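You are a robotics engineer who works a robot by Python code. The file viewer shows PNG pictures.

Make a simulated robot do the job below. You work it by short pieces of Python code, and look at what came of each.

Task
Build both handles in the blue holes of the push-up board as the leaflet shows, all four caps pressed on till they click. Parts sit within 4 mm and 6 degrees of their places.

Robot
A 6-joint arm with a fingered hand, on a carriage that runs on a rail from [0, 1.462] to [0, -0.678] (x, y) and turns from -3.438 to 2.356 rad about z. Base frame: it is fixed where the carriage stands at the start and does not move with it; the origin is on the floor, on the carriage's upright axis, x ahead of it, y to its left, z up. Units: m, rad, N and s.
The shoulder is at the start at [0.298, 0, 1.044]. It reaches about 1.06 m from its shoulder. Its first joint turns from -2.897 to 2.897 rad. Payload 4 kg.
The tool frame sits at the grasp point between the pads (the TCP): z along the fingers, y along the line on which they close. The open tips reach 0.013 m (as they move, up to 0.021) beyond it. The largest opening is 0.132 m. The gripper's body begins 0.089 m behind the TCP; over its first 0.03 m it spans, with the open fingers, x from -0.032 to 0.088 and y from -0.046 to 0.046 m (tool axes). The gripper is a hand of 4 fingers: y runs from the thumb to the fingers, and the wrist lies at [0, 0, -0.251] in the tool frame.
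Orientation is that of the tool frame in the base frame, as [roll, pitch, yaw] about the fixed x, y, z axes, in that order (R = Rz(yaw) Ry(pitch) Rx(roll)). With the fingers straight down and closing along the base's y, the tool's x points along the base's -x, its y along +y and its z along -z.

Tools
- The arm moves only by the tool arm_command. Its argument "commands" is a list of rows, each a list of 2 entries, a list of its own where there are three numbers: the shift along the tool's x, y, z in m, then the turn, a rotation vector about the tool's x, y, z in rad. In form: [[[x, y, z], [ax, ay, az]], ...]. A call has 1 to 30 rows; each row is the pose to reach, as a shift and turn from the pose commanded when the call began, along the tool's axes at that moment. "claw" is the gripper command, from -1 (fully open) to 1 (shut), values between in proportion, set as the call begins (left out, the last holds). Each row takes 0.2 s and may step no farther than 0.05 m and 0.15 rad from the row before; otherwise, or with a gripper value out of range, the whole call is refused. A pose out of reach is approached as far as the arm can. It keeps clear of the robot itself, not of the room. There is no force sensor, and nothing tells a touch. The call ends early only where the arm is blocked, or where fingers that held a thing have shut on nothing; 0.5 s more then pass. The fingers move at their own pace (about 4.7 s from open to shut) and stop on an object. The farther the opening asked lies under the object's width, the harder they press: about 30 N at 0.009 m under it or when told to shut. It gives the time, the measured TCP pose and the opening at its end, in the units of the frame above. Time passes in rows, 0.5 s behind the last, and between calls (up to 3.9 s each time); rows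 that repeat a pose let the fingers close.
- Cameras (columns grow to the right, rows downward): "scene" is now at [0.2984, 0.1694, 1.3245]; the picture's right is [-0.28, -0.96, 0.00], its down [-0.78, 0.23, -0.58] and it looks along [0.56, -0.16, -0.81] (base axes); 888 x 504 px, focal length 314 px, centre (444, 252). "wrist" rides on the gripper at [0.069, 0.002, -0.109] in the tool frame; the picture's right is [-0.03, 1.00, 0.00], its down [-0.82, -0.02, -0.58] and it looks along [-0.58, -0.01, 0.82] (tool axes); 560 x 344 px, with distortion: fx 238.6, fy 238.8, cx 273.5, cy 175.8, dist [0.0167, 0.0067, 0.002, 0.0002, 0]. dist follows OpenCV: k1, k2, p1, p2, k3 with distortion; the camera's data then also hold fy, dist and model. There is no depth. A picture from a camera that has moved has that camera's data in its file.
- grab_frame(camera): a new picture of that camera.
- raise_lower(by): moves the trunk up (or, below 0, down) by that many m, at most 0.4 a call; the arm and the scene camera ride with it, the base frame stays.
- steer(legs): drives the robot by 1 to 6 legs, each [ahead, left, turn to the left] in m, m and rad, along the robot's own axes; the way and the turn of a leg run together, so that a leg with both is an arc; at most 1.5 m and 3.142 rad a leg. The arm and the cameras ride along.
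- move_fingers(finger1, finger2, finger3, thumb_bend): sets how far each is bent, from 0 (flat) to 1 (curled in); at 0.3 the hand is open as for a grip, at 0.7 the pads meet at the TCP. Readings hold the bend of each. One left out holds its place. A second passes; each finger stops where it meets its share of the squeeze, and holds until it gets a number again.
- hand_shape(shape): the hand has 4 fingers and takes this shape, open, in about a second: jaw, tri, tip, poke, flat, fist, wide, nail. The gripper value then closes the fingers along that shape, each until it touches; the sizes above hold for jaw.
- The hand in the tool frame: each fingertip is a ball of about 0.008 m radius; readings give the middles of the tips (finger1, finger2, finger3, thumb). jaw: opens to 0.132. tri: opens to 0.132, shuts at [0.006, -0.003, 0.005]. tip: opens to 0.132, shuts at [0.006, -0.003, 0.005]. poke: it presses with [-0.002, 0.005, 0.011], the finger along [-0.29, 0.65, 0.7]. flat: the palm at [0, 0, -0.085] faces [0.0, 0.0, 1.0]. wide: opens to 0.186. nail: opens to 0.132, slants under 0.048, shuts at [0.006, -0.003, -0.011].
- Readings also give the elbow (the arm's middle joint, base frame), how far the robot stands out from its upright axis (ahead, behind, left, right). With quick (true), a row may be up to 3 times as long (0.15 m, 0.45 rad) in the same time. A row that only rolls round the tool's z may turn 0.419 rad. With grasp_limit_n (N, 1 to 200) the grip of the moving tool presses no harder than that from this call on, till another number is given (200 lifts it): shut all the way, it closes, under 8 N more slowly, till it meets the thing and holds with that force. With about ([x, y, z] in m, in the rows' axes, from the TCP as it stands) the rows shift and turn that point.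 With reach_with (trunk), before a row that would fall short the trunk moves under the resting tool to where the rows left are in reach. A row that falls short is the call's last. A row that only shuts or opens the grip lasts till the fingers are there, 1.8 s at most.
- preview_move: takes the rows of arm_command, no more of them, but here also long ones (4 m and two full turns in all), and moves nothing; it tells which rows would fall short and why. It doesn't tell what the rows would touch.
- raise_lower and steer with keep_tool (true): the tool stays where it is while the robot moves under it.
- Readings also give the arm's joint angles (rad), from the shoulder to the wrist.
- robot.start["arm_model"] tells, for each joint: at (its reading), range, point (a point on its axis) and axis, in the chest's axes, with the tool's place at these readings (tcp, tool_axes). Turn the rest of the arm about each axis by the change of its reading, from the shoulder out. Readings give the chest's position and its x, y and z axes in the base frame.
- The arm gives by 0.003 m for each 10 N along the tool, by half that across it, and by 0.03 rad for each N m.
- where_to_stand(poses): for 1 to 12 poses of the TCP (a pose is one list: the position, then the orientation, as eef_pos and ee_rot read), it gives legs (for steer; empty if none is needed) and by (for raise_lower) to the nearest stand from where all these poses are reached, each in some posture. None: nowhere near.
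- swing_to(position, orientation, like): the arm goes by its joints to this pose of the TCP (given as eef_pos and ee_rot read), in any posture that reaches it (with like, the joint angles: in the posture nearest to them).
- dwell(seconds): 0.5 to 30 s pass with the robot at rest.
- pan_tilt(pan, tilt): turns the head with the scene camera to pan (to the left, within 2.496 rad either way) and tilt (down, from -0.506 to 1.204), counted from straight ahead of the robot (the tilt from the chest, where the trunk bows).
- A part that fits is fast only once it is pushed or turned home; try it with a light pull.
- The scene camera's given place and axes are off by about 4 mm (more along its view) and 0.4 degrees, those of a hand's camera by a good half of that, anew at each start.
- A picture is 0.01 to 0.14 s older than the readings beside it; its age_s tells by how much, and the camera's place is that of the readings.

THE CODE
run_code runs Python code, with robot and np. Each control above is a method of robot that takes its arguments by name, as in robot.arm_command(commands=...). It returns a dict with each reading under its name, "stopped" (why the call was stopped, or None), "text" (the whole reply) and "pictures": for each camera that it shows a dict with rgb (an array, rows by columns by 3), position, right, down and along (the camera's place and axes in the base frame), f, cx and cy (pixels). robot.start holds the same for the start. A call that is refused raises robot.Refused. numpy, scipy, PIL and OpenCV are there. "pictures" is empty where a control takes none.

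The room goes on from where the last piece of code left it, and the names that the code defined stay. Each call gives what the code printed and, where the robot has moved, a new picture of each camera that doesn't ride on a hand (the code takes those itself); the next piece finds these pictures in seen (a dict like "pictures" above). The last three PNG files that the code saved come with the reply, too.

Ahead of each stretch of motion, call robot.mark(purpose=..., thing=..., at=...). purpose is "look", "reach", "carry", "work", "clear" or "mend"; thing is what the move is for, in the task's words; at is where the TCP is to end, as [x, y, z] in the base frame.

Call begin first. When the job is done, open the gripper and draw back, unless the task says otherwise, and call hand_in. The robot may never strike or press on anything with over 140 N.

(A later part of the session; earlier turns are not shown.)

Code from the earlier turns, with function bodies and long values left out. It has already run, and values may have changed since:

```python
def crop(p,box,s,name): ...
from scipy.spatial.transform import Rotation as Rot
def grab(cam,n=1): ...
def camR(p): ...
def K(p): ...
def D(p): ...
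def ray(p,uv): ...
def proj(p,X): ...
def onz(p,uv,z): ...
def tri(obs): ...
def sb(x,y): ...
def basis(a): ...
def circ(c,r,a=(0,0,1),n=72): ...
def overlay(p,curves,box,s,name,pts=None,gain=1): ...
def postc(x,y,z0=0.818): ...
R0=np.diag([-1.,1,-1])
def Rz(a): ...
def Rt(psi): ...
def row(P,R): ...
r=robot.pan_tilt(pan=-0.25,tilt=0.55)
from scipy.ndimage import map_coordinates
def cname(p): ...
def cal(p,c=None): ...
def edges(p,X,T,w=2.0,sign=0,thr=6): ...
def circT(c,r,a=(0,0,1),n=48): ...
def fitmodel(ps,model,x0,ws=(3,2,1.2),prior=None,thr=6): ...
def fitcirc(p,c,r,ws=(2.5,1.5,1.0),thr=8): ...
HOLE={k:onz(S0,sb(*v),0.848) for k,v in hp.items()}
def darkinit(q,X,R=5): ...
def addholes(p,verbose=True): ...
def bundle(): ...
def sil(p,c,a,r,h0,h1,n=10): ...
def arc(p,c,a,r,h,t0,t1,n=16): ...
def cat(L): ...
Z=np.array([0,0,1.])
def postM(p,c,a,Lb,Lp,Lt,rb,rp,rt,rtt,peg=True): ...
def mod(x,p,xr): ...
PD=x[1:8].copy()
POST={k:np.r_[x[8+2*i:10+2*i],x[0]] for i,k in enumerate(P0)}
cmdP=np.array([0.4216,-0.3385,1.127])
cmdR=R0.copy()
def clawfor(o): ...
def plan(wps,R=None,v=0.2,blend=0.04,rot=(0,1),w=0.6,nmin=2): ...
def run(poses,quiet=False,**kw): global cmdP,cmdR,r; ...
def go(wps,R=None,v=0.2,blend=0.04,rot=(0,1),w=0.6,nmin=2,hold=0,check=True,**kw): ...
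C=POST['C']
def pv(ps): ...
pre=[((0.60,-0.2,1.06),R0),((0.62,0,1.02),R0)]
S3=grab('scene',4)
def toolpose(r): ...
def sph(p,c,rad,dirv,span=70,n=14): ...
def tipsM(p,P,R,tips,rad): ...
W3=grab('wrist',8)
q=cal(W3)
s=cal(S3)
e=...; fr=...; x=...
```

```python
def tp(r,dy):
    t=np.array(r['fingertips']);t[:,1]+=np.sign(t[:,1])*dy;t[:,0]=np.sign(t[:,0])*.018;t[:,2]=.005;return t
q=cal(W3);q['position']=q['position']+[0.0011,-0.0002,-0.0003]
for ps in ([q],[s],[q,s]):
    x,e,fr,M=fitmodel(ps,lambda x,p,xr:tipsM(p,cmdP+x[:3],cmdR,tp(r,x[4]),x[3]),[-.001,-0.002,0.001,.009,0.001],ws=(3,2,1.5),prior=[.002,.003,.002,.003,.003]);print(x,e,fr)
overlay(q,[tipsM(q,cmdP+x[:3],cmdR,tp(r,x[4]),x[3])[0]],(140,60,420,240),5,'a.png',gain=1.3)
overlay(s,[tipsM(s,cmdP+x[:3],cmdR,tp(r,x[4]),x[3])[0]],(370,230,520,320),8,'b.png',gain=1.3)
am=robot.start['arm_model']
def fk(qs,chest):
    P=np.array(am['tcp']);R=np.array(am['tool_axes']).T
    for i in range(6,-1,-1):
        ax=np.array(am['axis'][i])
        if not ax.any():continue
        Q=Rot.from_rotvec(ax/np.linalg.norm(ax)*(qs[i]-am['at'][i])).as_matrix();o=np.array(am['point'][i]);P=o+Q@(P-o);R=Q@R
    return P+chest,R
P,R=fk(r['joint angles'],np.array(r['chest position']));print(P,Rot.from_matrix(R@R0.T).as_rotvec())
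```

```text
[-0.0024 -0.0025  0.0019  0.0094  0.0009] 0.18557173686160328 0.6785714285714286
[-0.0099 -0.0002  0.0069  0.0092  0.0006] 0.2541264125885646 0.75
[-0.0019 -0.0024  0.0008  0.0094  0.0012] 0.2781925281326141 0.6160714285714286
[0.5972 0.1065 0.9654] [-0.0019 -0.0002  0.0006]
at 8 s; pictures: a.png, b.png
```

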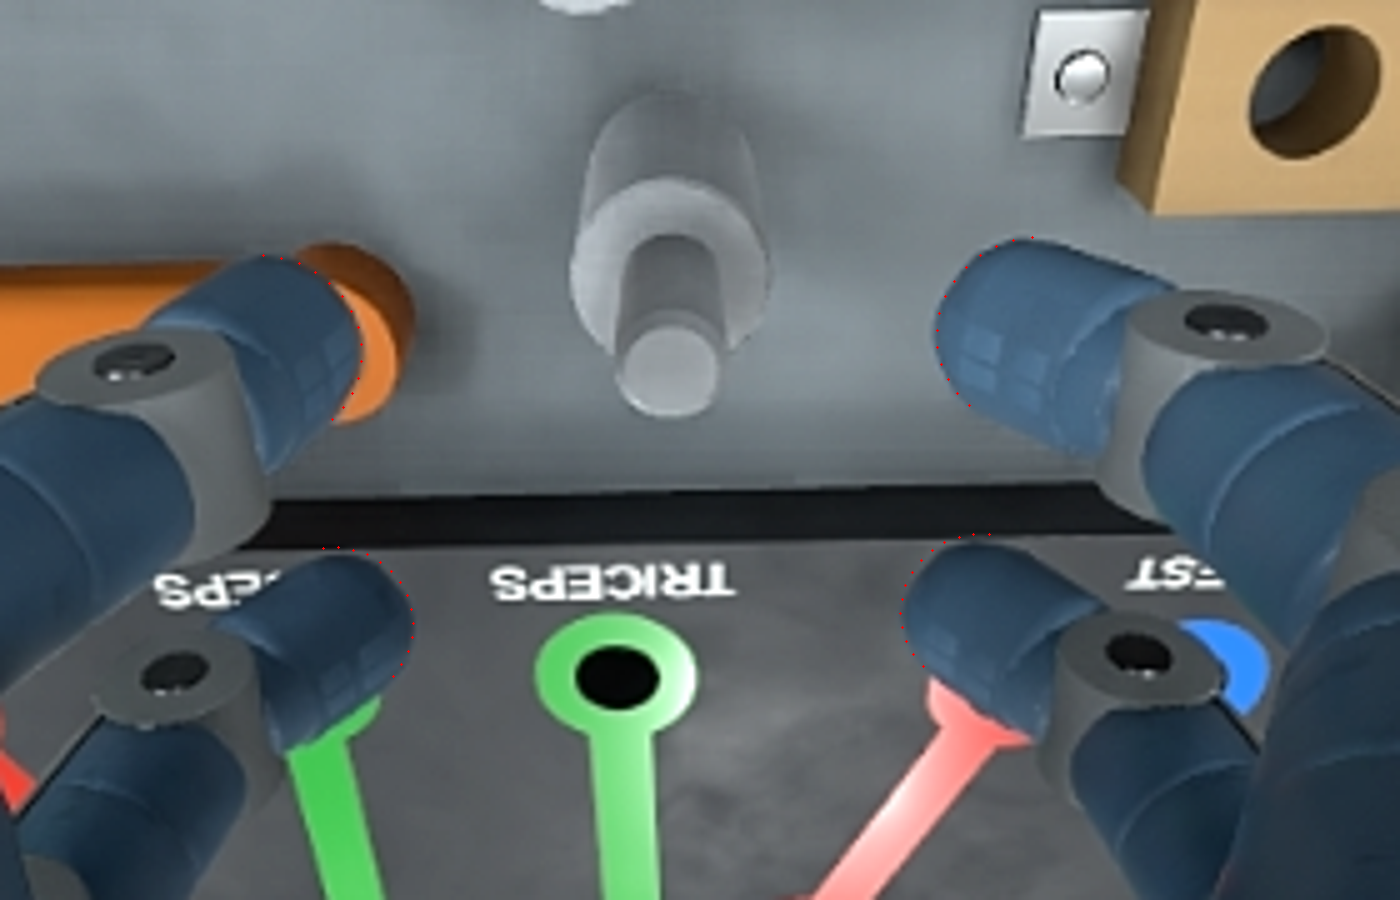

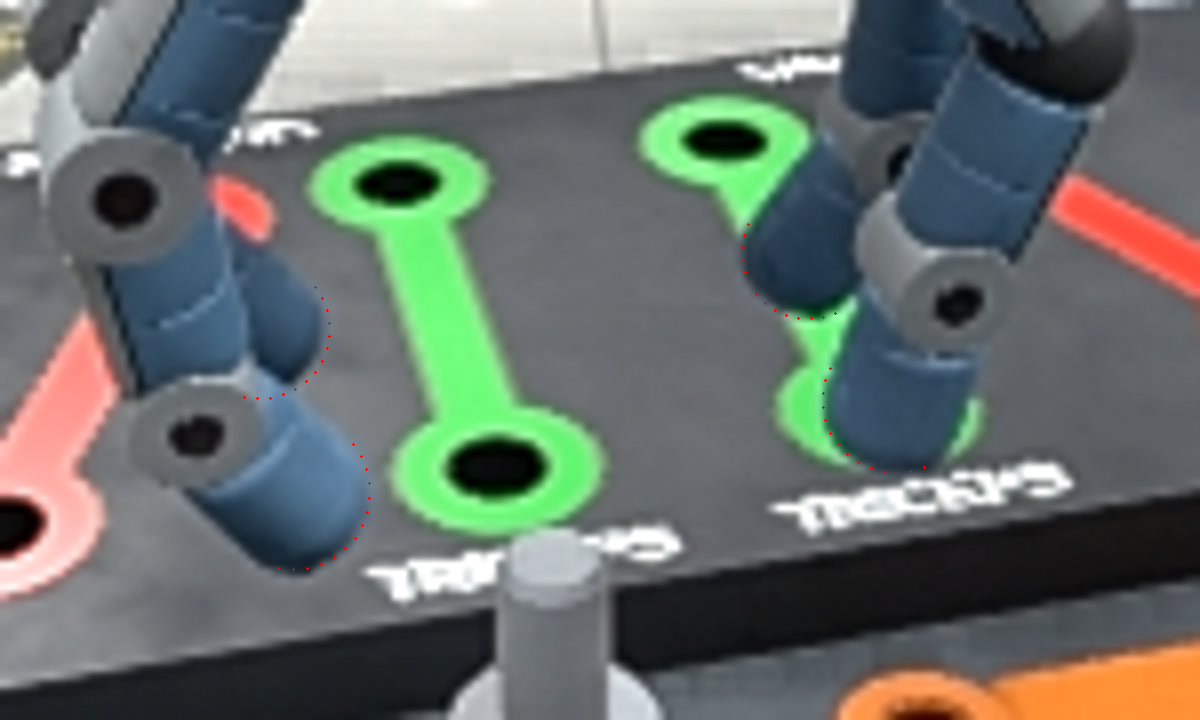

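```python
cmdP=cmdP+[-0.0017,-0.0023,0.0008];cmdR=Rot.from_rotvec([-0.0015,0.0003,0.0005]).as_matrix()@cmdR
go([(C[0],C[1],0.93),(C[0],C[1],0.877)],R0,v=0.1,claw=clawfor(0.044))
run([(cmdP,cmdR)],claw=1,grasp_limit_n=15)
print(r['fingertips'],r['bend'])
S4=grab('scene',4);W4=grab('wrist',8)
q=cal(W4)
overlay(q,[postM(q,POST[k],Z,*PD)[0] for k in 'CD'],(0,0,560,344),2.5,'a.png',gain=1.3)
overlay(cal(S4),[postM(cal(S4),POST[k],Z,*PD)[0] for k in 'C'],(360,250,540,410),6,'b.png',gain=1.3)
```

```text
t 10.1 n 7 cmd [0.5979 0.1075 0.877 ] err mm [ 1.3  2.8 -0.6] rot mrad [-0.6  1.   0.6] open 0.0447 stopped None
t 12.5 n 1 cmd [0.5979 0.1075 0.877 ] err mm [ 1.2  2.8 -0.7] rot mrad [-0.6  1.   0.6] open 0.0087 stopped None
[[0.0181, 0.0133, 0.0054], [-0.0176, 0.0065, 0.0031], [-0.0181, -0.007, 0.0048], [0.0189, -0.0109, 0.0048]] [0.67, 0.71, 0.71, 0.67]
at 13 s; pictures: scene, a.png, b.png
```

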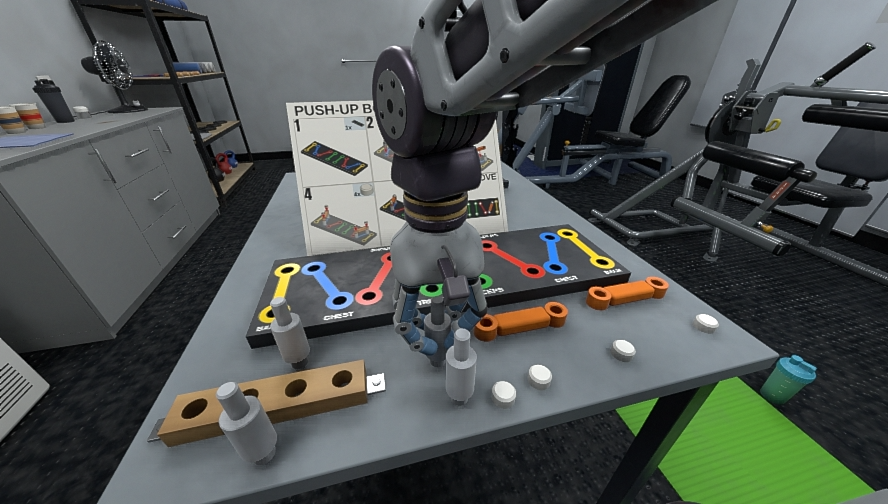

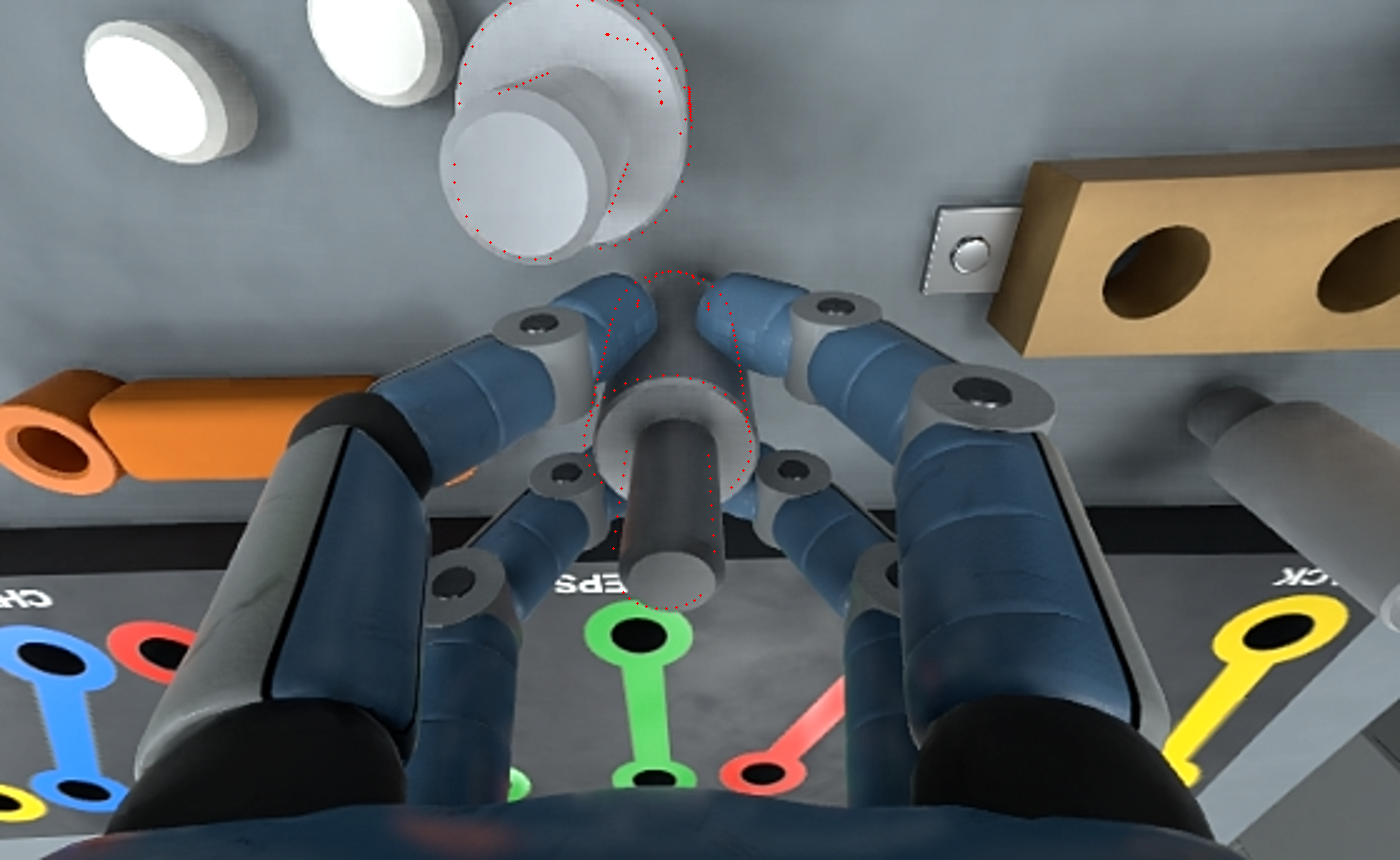

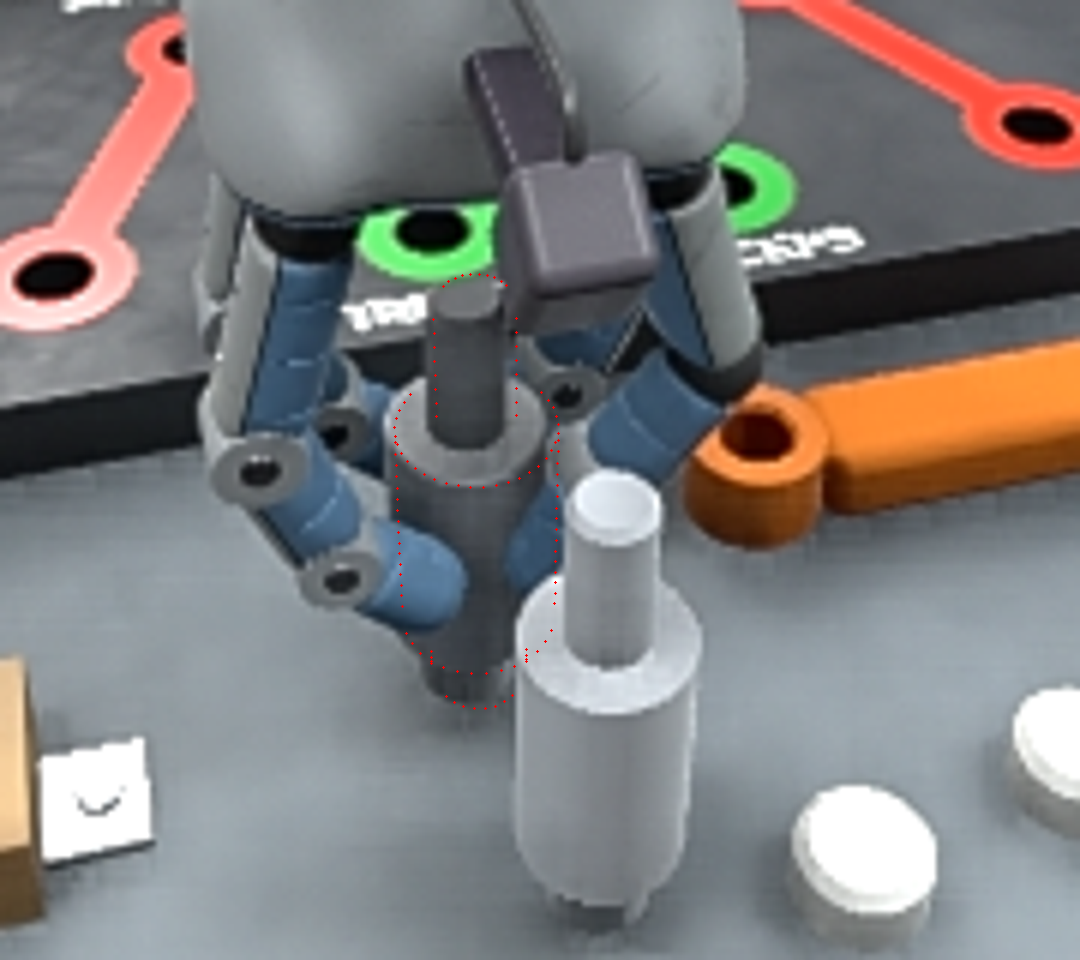

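```python
def axis(x): a=np.array([x[0],x[1],1.]);return a/np.linalg.norm(a)
def heldM(p,c,a):
    Lb,Lp,Lt,rb,rp,rt,rtt=PD
    if cname(p)=='wrist': return cat([arc(p,c,a,rb,0,-120,120,40),sil(p,c,a,rt,.002,Lt-.004,10),arc(p,c,a,rt,0,-70,70,10),arc(p,c,a,rtt,Lt,-70,70,12),sil(p,c,a,rb,-.012,-.002,4)])
    return cat([sil(p,c,a,rb,-Lb+.002,-Lb+.012,6),sil(p,c,a,rb,-.012,-.002,6),arc(p,c,a,rb,0,-125,125,30),arc(p,c,a,rb,-Lb,-70,70,14),sil(p,c,a,rt,.003,Lt-.005,8),arc(p,c,a,rtt,Lt,120,240,10),sil(p,c,a,rp,-Lb-Lp+.004,-Lb-.010,3),arc(p,c,a,rp-.001,-Lb-Lp,-50,50,8)])
q=cal(W4);s=cal(S4)
x,e,fr,M=fitmodel([q],lambda x,p,xr:cat([circT(POST['D']+x,.016)]+[circT(HOLE[k]+x,.0102) for k in('gLn','bRn','yLn')]),[0,0,0],thr=3);print('offset',x,e,fr)
q['position']=q['position']-x;print('cam in tool',cmdR.T@(q['position']-cmdP))
x,e,fr,M=fitmodel([q,s],lambda x,p,xr:heldM(p,x[:3],axis(x[3:])),np.r_[C+[0,.001,0],0,0],prior=[.01,.01,.01,.1,.1],thr=3);print(x,x[:3]-C,e,fr)
cs=[heldM(q,x[:3],axis(x[3:]))[0]]
for t in np.array(r['fingertips']): cs.append(sph(q,cmdP+cmdR@t,.009,Z,180,40)[0])
overlay(q,cs,(180,90,360,260),7,'a.png',gain=1.5)
cs=[heldM(s,x[:3],axis(x[3:]))[0]]
for t in np.array(r['fingertips']): cs.append(sph(s,cmdP+cmdR@t,.009,Z,180,40)[0])
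overlay(s,cs,(390,285,490,385),10,'b.png',gain=1.5)
print(robot.grab_frame(camera='wrist')['text']);print(robot.preview_move(commands=[[[0,0,0],[0,0,0]]])['text'])
```

```text
offset [-0.0002 -0.0005  0.    ] 0.2765752772105413 0.6145833333333334
cam in tool [ 0.0679  0.0054 -0.1101]
[ 0.598   0.1096  0.8947  0.0002 -0.007 ] [0.     0.0021 0.0012] 0.2859436238247995 0.6515151515151515
taken
every row is in reach
fingertips at the last pose, as now bent (base frame): [[0.581, 0.123, 0.871], [0.617, 0.117, 0.873], [0.617, 0.103, 0.871], [0.58, 0.099, 0.872]]
at 13 s; pictures: scene, a.png, b.png
```

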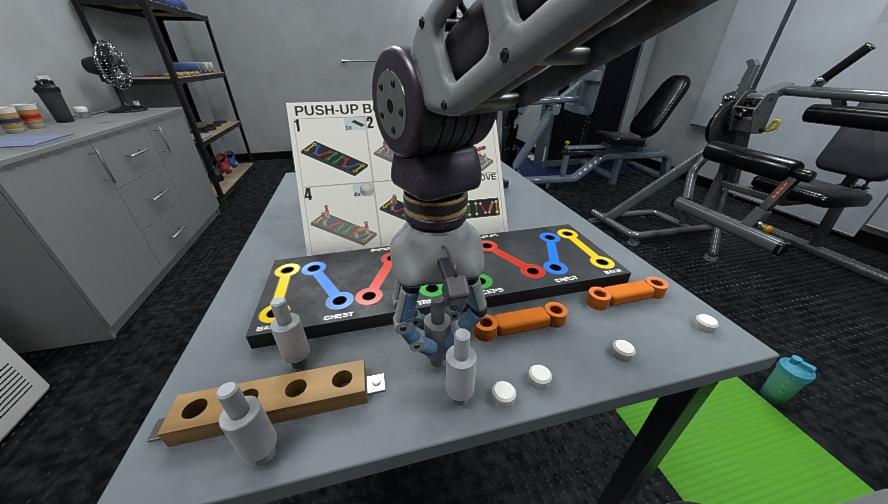

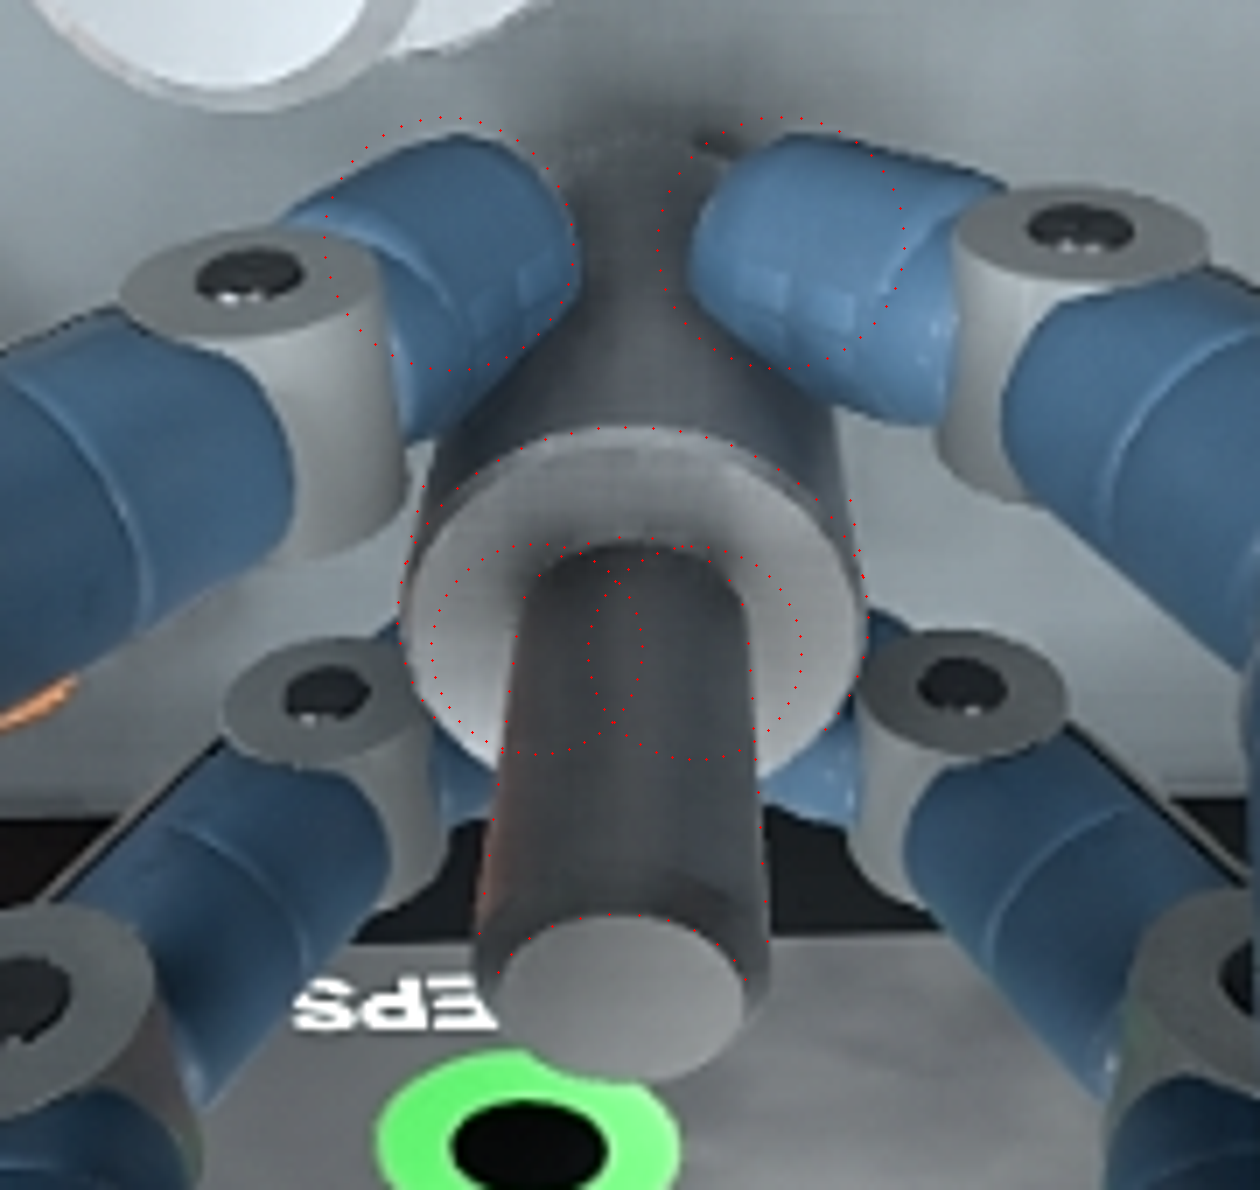

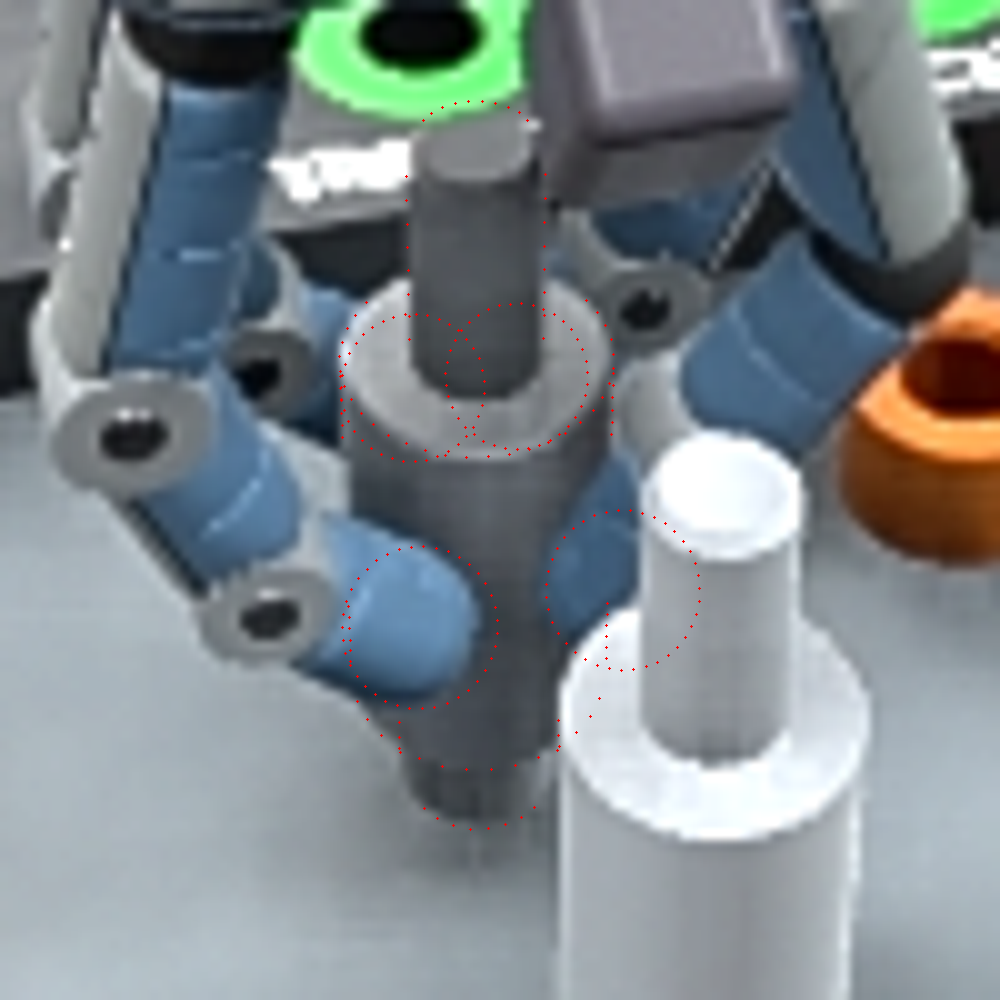

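```python
H=HOLE['bRf']
robot.mark(purpose='carry',thing='post',at=[H[0],H[1],0.882])
c0=x[:3]-cmdP
go([(C[0],C[1],0.925)],v=0.08)
S5=grab('scene',4);W5=grab('wrist',8);print(r['fingertips'])
q=cal(W5);s=cal(S5)
x,e,fr,M=fitmodel([q,s],lambda x,p,xr:heldM(p,x[:3],axis(x[3:])),np.r_[cmdP+c0,0,0],prior=[.01,.01,.01,.1,.1],thr=3);print(x,x[:3]-cmdP,e,fr)
overlay(q,[heldM(q,x[:3],axis(x[3:]))[0]],(180,90,360,260),5,'a.png',gain=1.5)
overlay(s,[heldM(s,x[:3],axis(x[3:]))[0]],(380,240,500,385),7,'b.png',gain=1.5)
```

```text
t 13.9 n 5 cmd [0.5979 0.1075 0.925 ] err mm [ 0.3  3.3 -1.5] rot mrad [-0.6  1.   0.6] open 0.0084 stopped None
[[0.0181, 0.0133, 0.0054], [-0.0177, 0.0075, 0.0039], [-0.0181, -0.007, 0.0048], [0.0189, -0.0109, 0.0048]]
[ 0.5986  0.1085  0.9388 -0.0155 -0.0096] [0.0006 0.0011 0.0138] 0.28646758715640824 0.5606060606060606
at 14 s; pictures: scene, a.png, b.png
```

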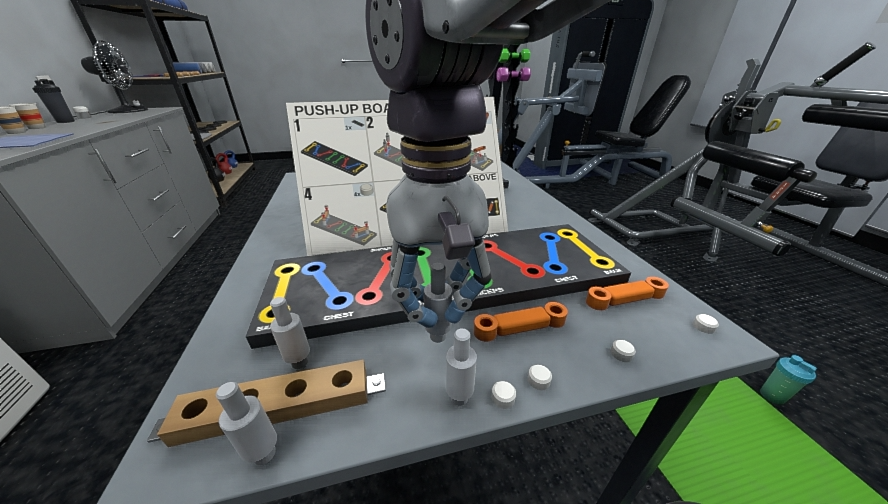

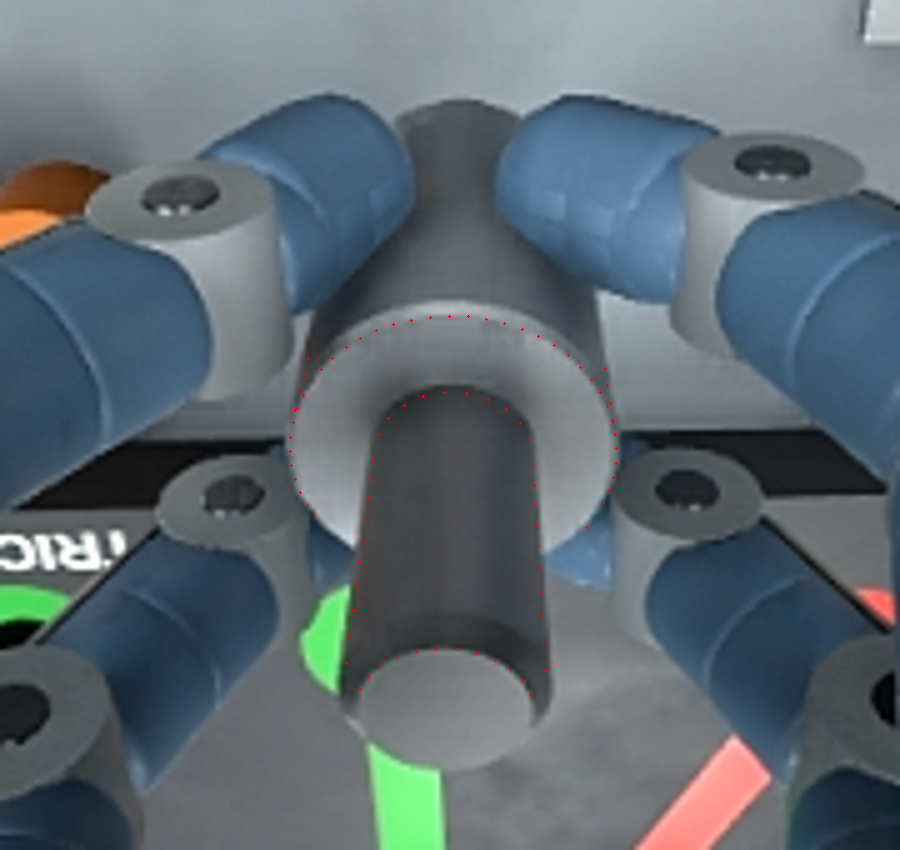

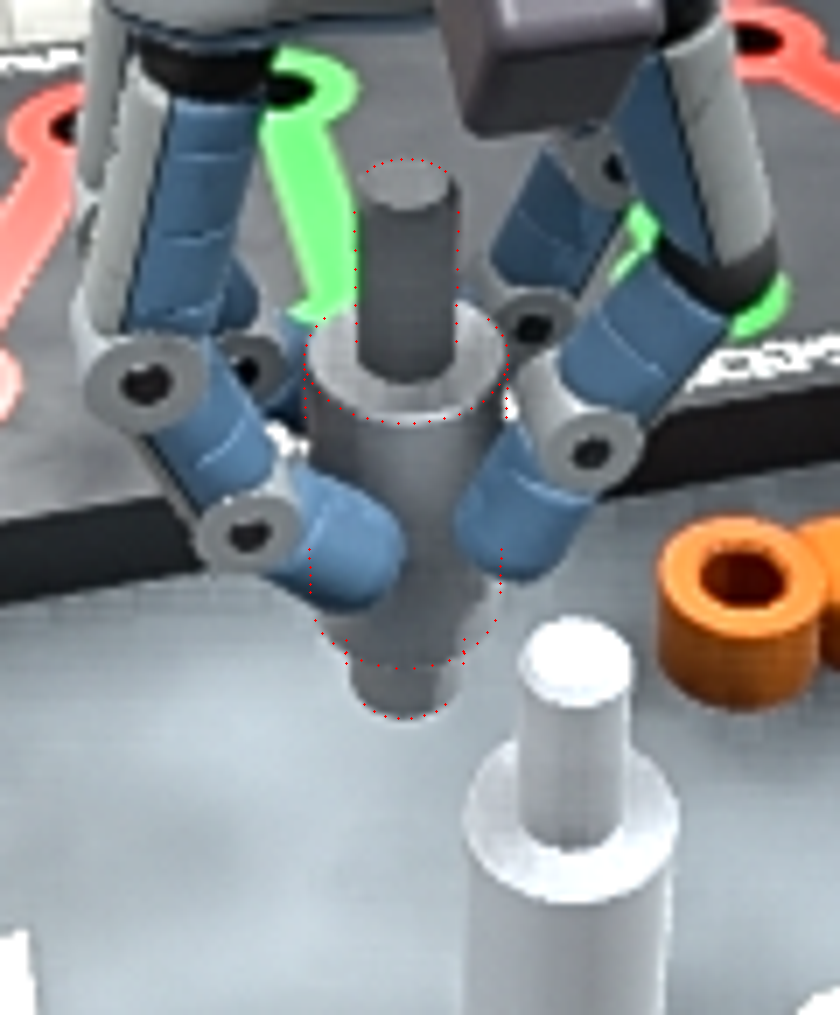

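```python
go([(C[0]+0.03,C[1]-0.02,0.945),(H[0],H[1]-0.001,0.945),(H[0],H[1]-0.001,0.910)],v=0.18,blend=0.05)
S6=grab('scene',4);grab('wrist',6);W6=grab('wrist',8);print(r['fingertips'])
q=cal(W6);s=cal(S6)
cs=[heldM(q,cmdP+[0,.0015,.0165],Z)[0]]+[circ(h,.01) for h in HOLE.values()]
overlay(q,cs,(0,0,560,344),2.5,'a.png',gain=1.3)
overlay(s,[heldM(s,cmdP+[0,.0015,.0165],Z)[0]],(500,165,610,285),9,'b.png',gain=1.3)
```

```text
t 17.1 n 14 cmd [ 0.8245 -0.1782  0.91  ] err mm [ 2.1  2.9 -1.2] rot mrad [-0.6  1.   0.6] open 0.0088 stopped None
[[0.0181, 0.0133, 0.0054], [-0.0177, 0.0075, 0.0039], [-0.0182, -0.0072, 0.0039], [0.0189, -0.0109, 0.0048]]
at 17 s; pictures: scene, a.png, b.png
```

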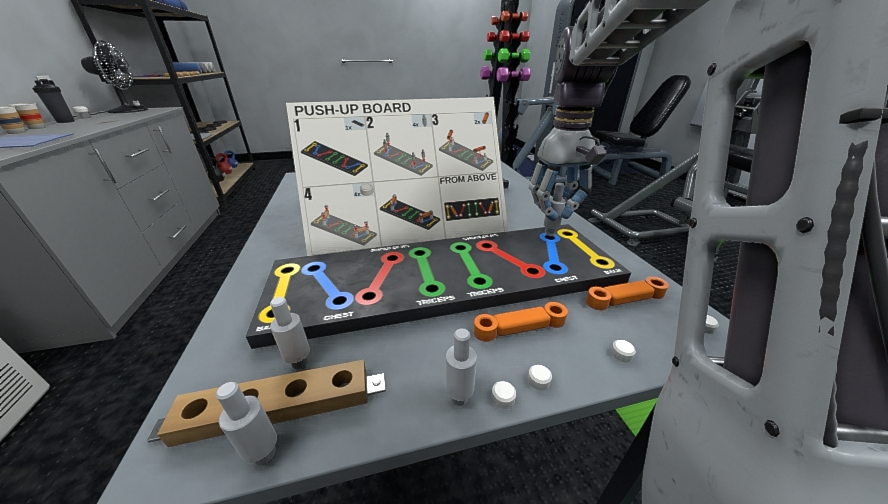

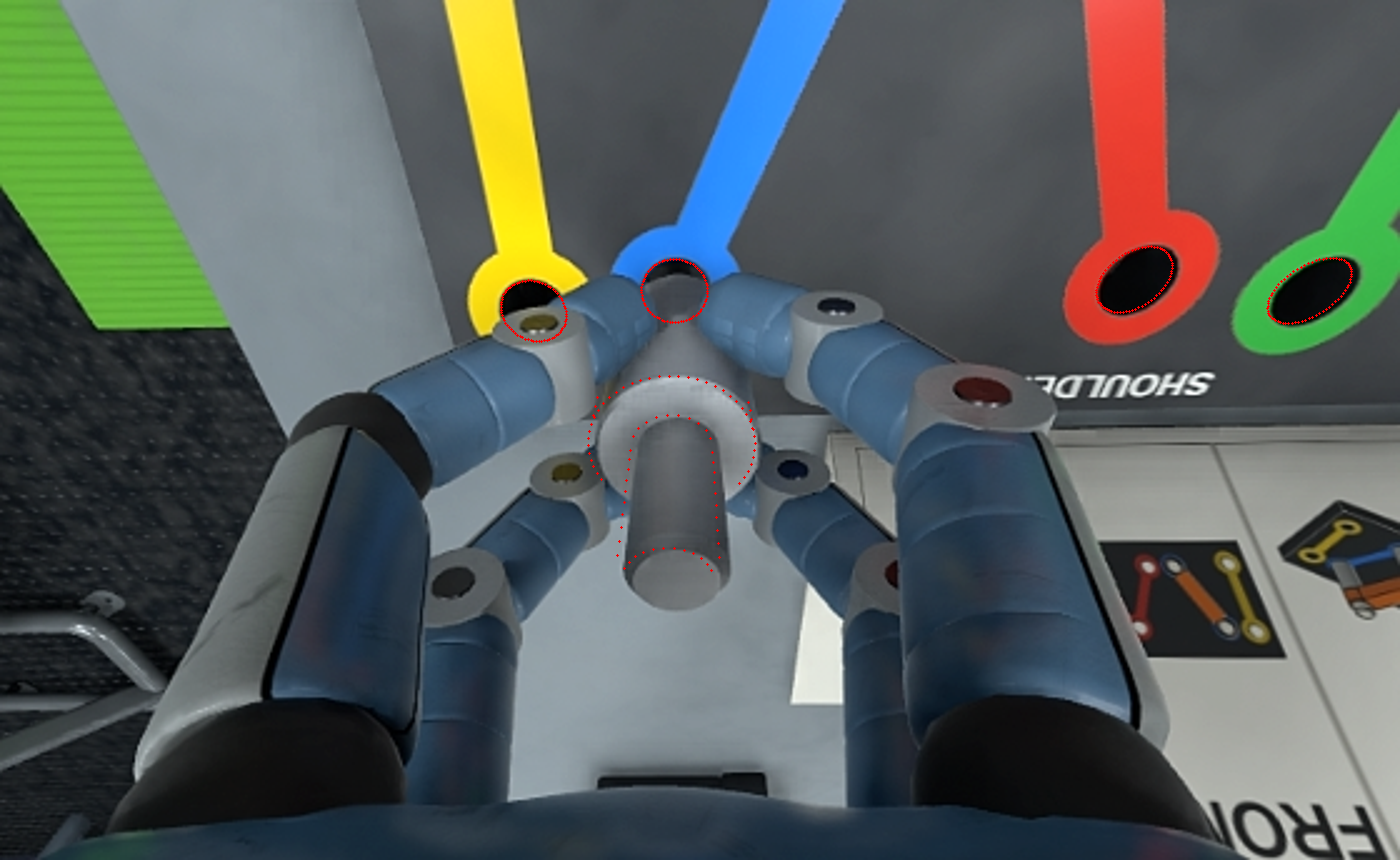

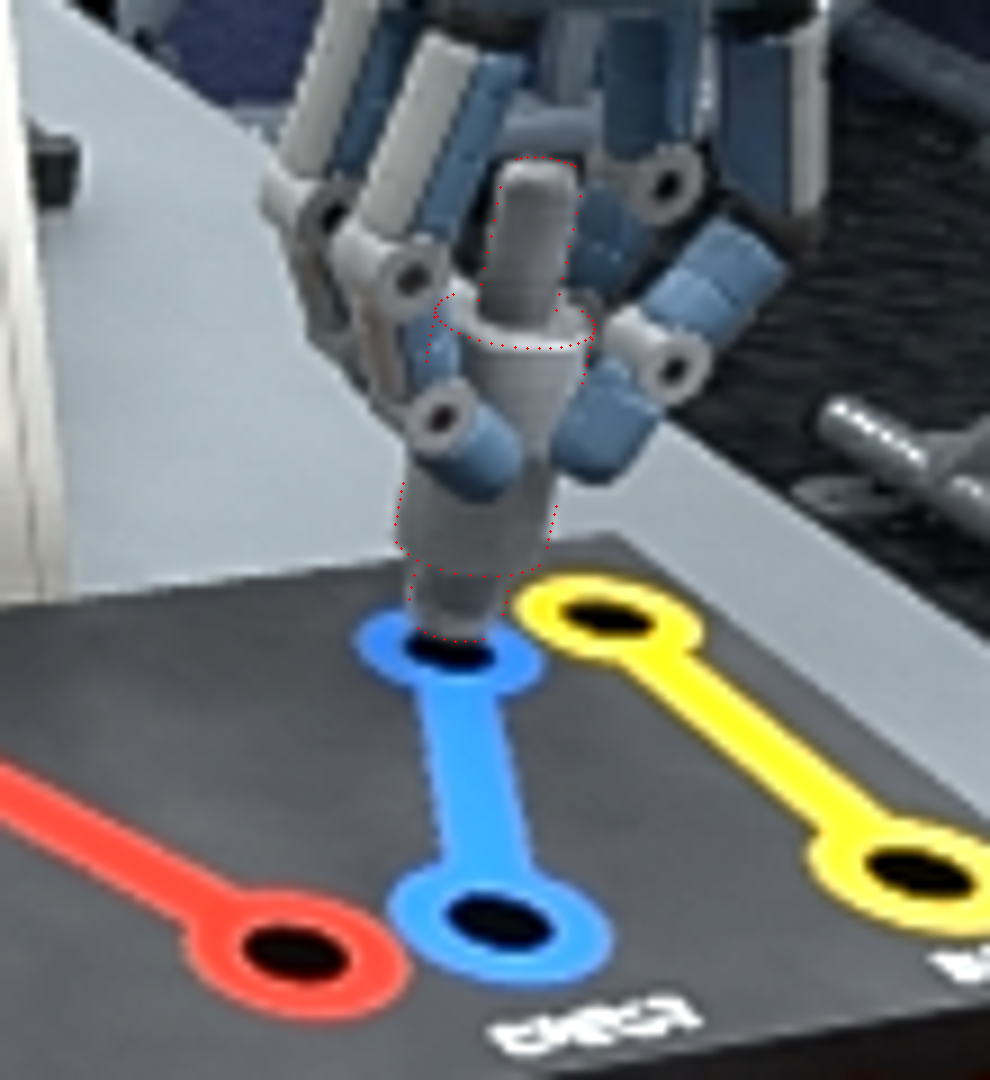

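```python
def shift(p,XT,d):
    Q=Rot.from_rotvec(d[3:6]).as_matrix();return (XT[0]-p['position']-d[:3])@Q+p['position'],XT[1]@Q
def moved(p,d):
    q=dict(p);q['position']=p['position']+d[:3];R=Rot.from_rotvec(d[3:6]).as_matrix()@camR(p);q['right'],q['down'],q['along']=R.T;return q
def inview(p,X,m=0):
    c=(X-p['position'])@camR(p);uv=proj(p,X)[0];Hh,Ww=p['rgb'].shape[:2]
    return c[2]>0.02 and abs(c[0]/c[2])<1.6 and -m<uv[0]<Ww+m and -m<uv[1]<Hh+m
def colat(p,X):
    uv=proj(p,X);return np.stack([map_coordinates(p['f32'][...,k],[uv[:,1]-.5,uv[:,0]-.5],order=1,cval=0) for k in range(3)],-1)
def boardM(p):
    L=[]
    for k,h in HOLE.items():
        if not inview(p,h,20):continue
        f=lambda rr:colat(p,circ(h,rr,n=48)).max(1)
        X,T=circT(h,RH);m=(f(.007)<0.3*f(.0135))&(f(.0135)>130);L.append((X[m],T[m]))
        X,T=circT(h,RO);m=(f(.0235)<0.62*f(.0165))&(f(.0165)>130)&(abs(f(.0135)-f(.0165))<15);L.append((X[m],T[m]))
    return cat(L) if L else (np.zeros((0,3)),np.zeros((0,3)))
for k in ('rRf','gRf'):
    print(k,fitcirc(q,HOLE[k],.0102),fitcirc(q,HOLE[k],.02),HOLE[k])
RH,RO=.0105,.02
def locate(p,extra=None,ws=(3,2,1.2)):
    q=cal(p);B=boardM(q)
    if extra is not None:B=cat([B,extra(q)])
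    x,e,fr,M=fitmodel([q],lambda x,p,xr:shift(p,B,x),np.zeros(6),ws=ws,prior=[.0005]*3+[.001]*3,thr=4)
    print('locate',np.round(x*1e3,1),'n',len(B[0]),'e %.2f fr %.2f'%(e,fr));return moved(q,x)
q=locate(W6);print('cam in tool',cmdR.T@(q['position']-cmdP))
crop(W6,(220,80,330,255),7,'a.png')
crop(W4,(160,0,290,120),8,'b.png')
```

```text
rRf (array([ 0.825 , -0.0395,  0.8458]), np.float64(0.010590405725648861), np.float64(0.07606753554486732), np.float64(1.0625)) (array([ 0.8251, -0.0391,  0.8458]), np.float64(0.020497330992796704), np.float64(0.0798166542123244), np.float64(0.9166666666666666)) [ 0.8247 -0.0406  0.8458]
gRf (array([0.8301, 0.0127, 0.8458]), np.float64(0.010616093926604843), np.float64(0.05793905807510233), np.float64(1.0625)) (array([0.83  , 0.0128, 0.8458]), np.float64(0.02046928661318004), np.float64(0.0625278512077325), np.float64(0.7291666666666666)) [0.8299 0.0111 0.8458]
locate [ 0.1  0.1 -0.7 -2.3  0.2 -0.2] n 242 e 0.13 fr 0.82
cam in tool [ 0.0682  0.0056 -0.109 ]
at 17 s; pictures: a.png, b.png
```

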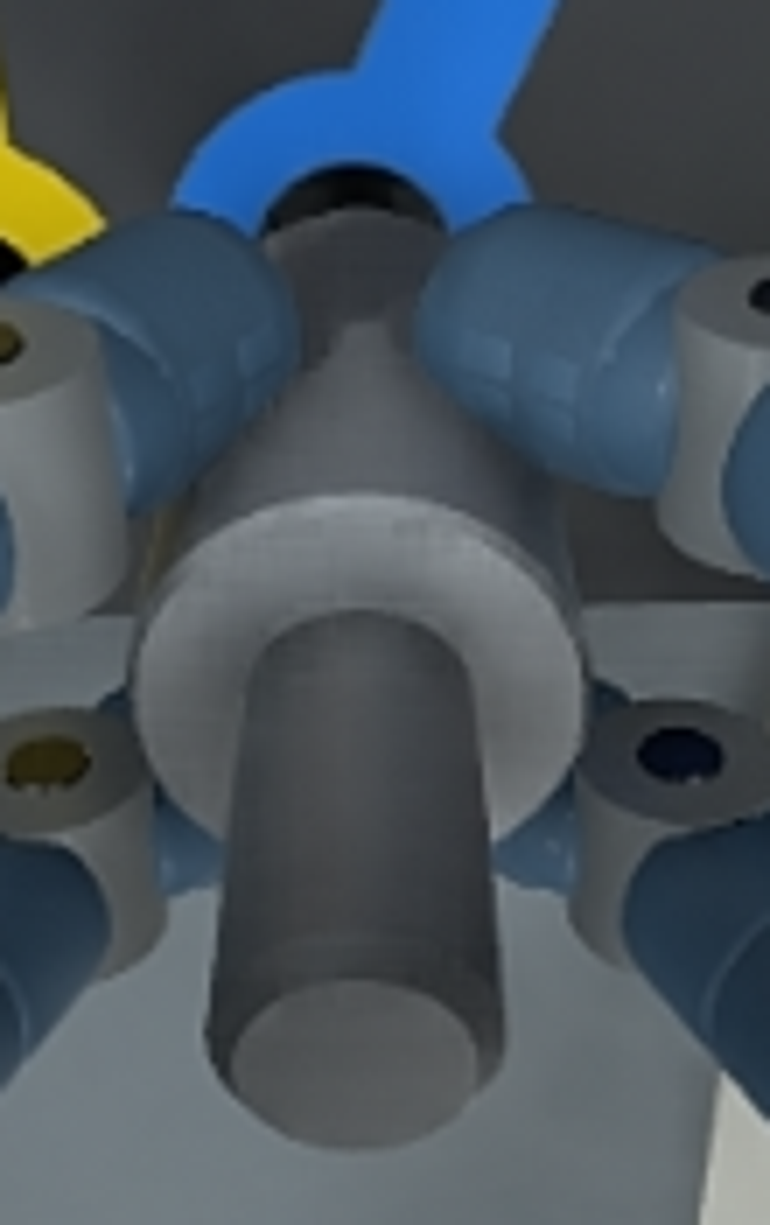

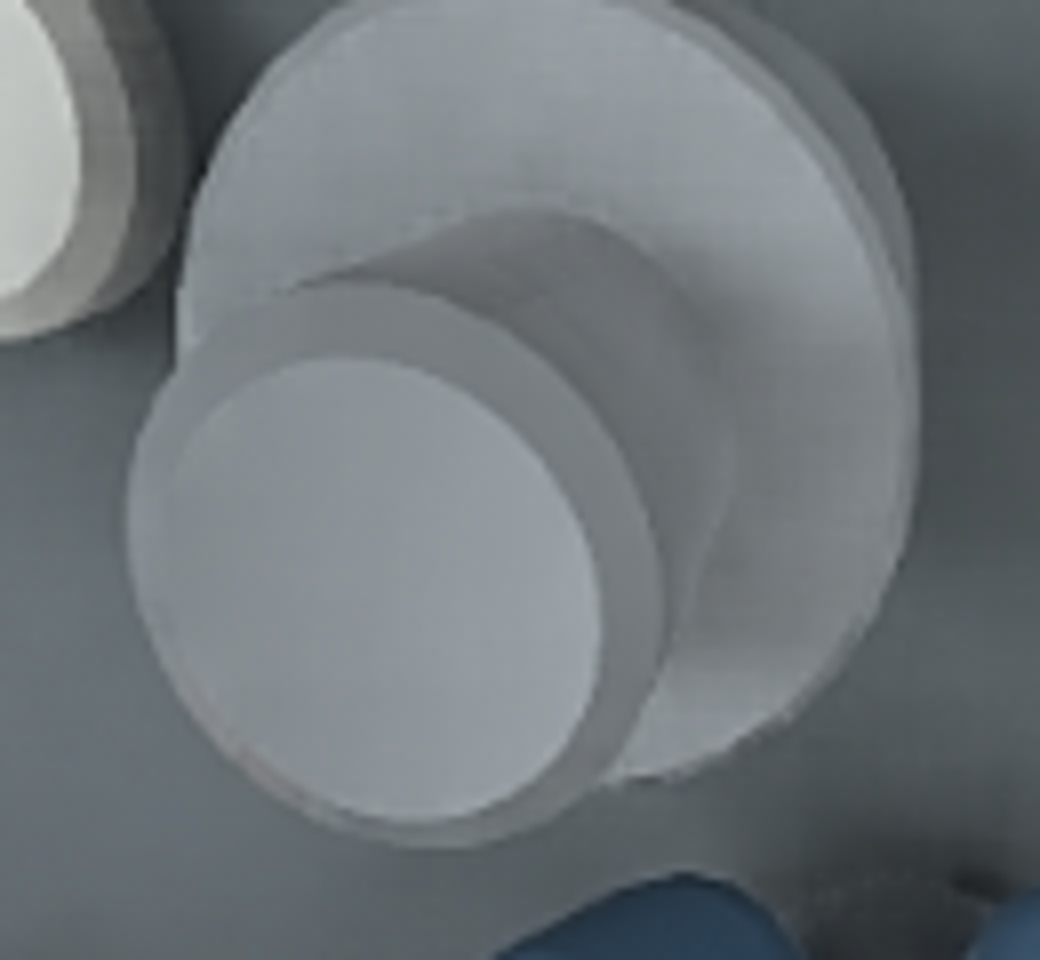

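```python
RH,RO=.0105,.0205
DIM=dict(Lb=.054,Lp=.020,Lt=.033)
def heldM(p,c,a,Lb=None,Lt=None):
    Lb=DIM['Lb'] if Lb is None else Lb;Lt=DIM['Lt'] if Lt is None else Lt;Lp=DIM['Lp'];rb,rp,rt,rtt=.016,.010,.008,.0065
    if cname(p)=='wrist': return cat([arc(p,c,a,rb,-.0005,-115,115,40),sil(p,c,a,rt,.002,Lt-.003,12),arc(p,c,a,rt,0,-70,70,12),arc(p,c,a,rtt,Lt,-170,170,30),arc(p,c,a,rb,-Lb+.0005,-25,25,14)])
    return cat([sil(p,c,a,rb,-Lb+.002,-Lb+.016,8),sil(p,c,a,rb,-.012,-.002,4),arc(p,c,a,rb,-.0003,-100,100,16),arc(p,c,a,rb,-Lb+.0005,-70,70,12),sil(p,c,a,rt,.003,Lt-.004,8),arc(p,c,a,rtt,Lt,130,230,6),sil(p,c,a,rp,-Lb-Lp+.003,-Lb-.008,5),arc(p,c,a,rp,-Lb-Lp+.0015,-50,50,8)])
q=locate(W6);print('cam in tool',cmdR.T@(q['position']-cmdP))
s=cal(S6)
for ps in ([q],[q,s]):
    x,e,fr,M=fitmodel(ps,lambda x,p,xr:heldM(p,x[:3],axis(x[3:5]),x[5],x[6]),np.r_[cmdP+[0,.0025,.0165],0,0,.054,.033],prior=[.01,.01,.01,.1,.1,.001,.001],thr=3);print(x,e,fr,'peg off',np.round((x[:3]-axis(x[3:5])*(x[5]+.02)-H)*1e3,1))
overlay(q,[heldM(q,x[:3],axis(x[3:5]),x[5],x[6])[0],boardM(q)[0]],(220,80,330,255),7,'a.png',gain=1.5)
overlay(s,[heldM(s,x[:3],axis(x[3:5]),x[5],x[6])[0]],(520,175,590,250),12,'b.png',gain=1.3)
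```

```text
locate [-0.1 -0.3 -0.5 -1.9 -0.  -1. ] n 242 e 0.18 fr 0.81
cam in tool [ 0.0684  0.0053 -0.1092]
[ 0.8242 -0.1759  0.9269 -0.0099  0.005   0.0533  0.0327] 0.14861189712054446 0.8333333333333334 peg off [0.4 0.9 7.8]
[ 0.8244 -0.1759  0.9266 -0.0129  0.0044  0.0541  0.033 ] 0.18567268245379825 0.7358490566037735 peg off [0.9 1.  6.7]
at 17 s; pictures: a.png, b.png
```

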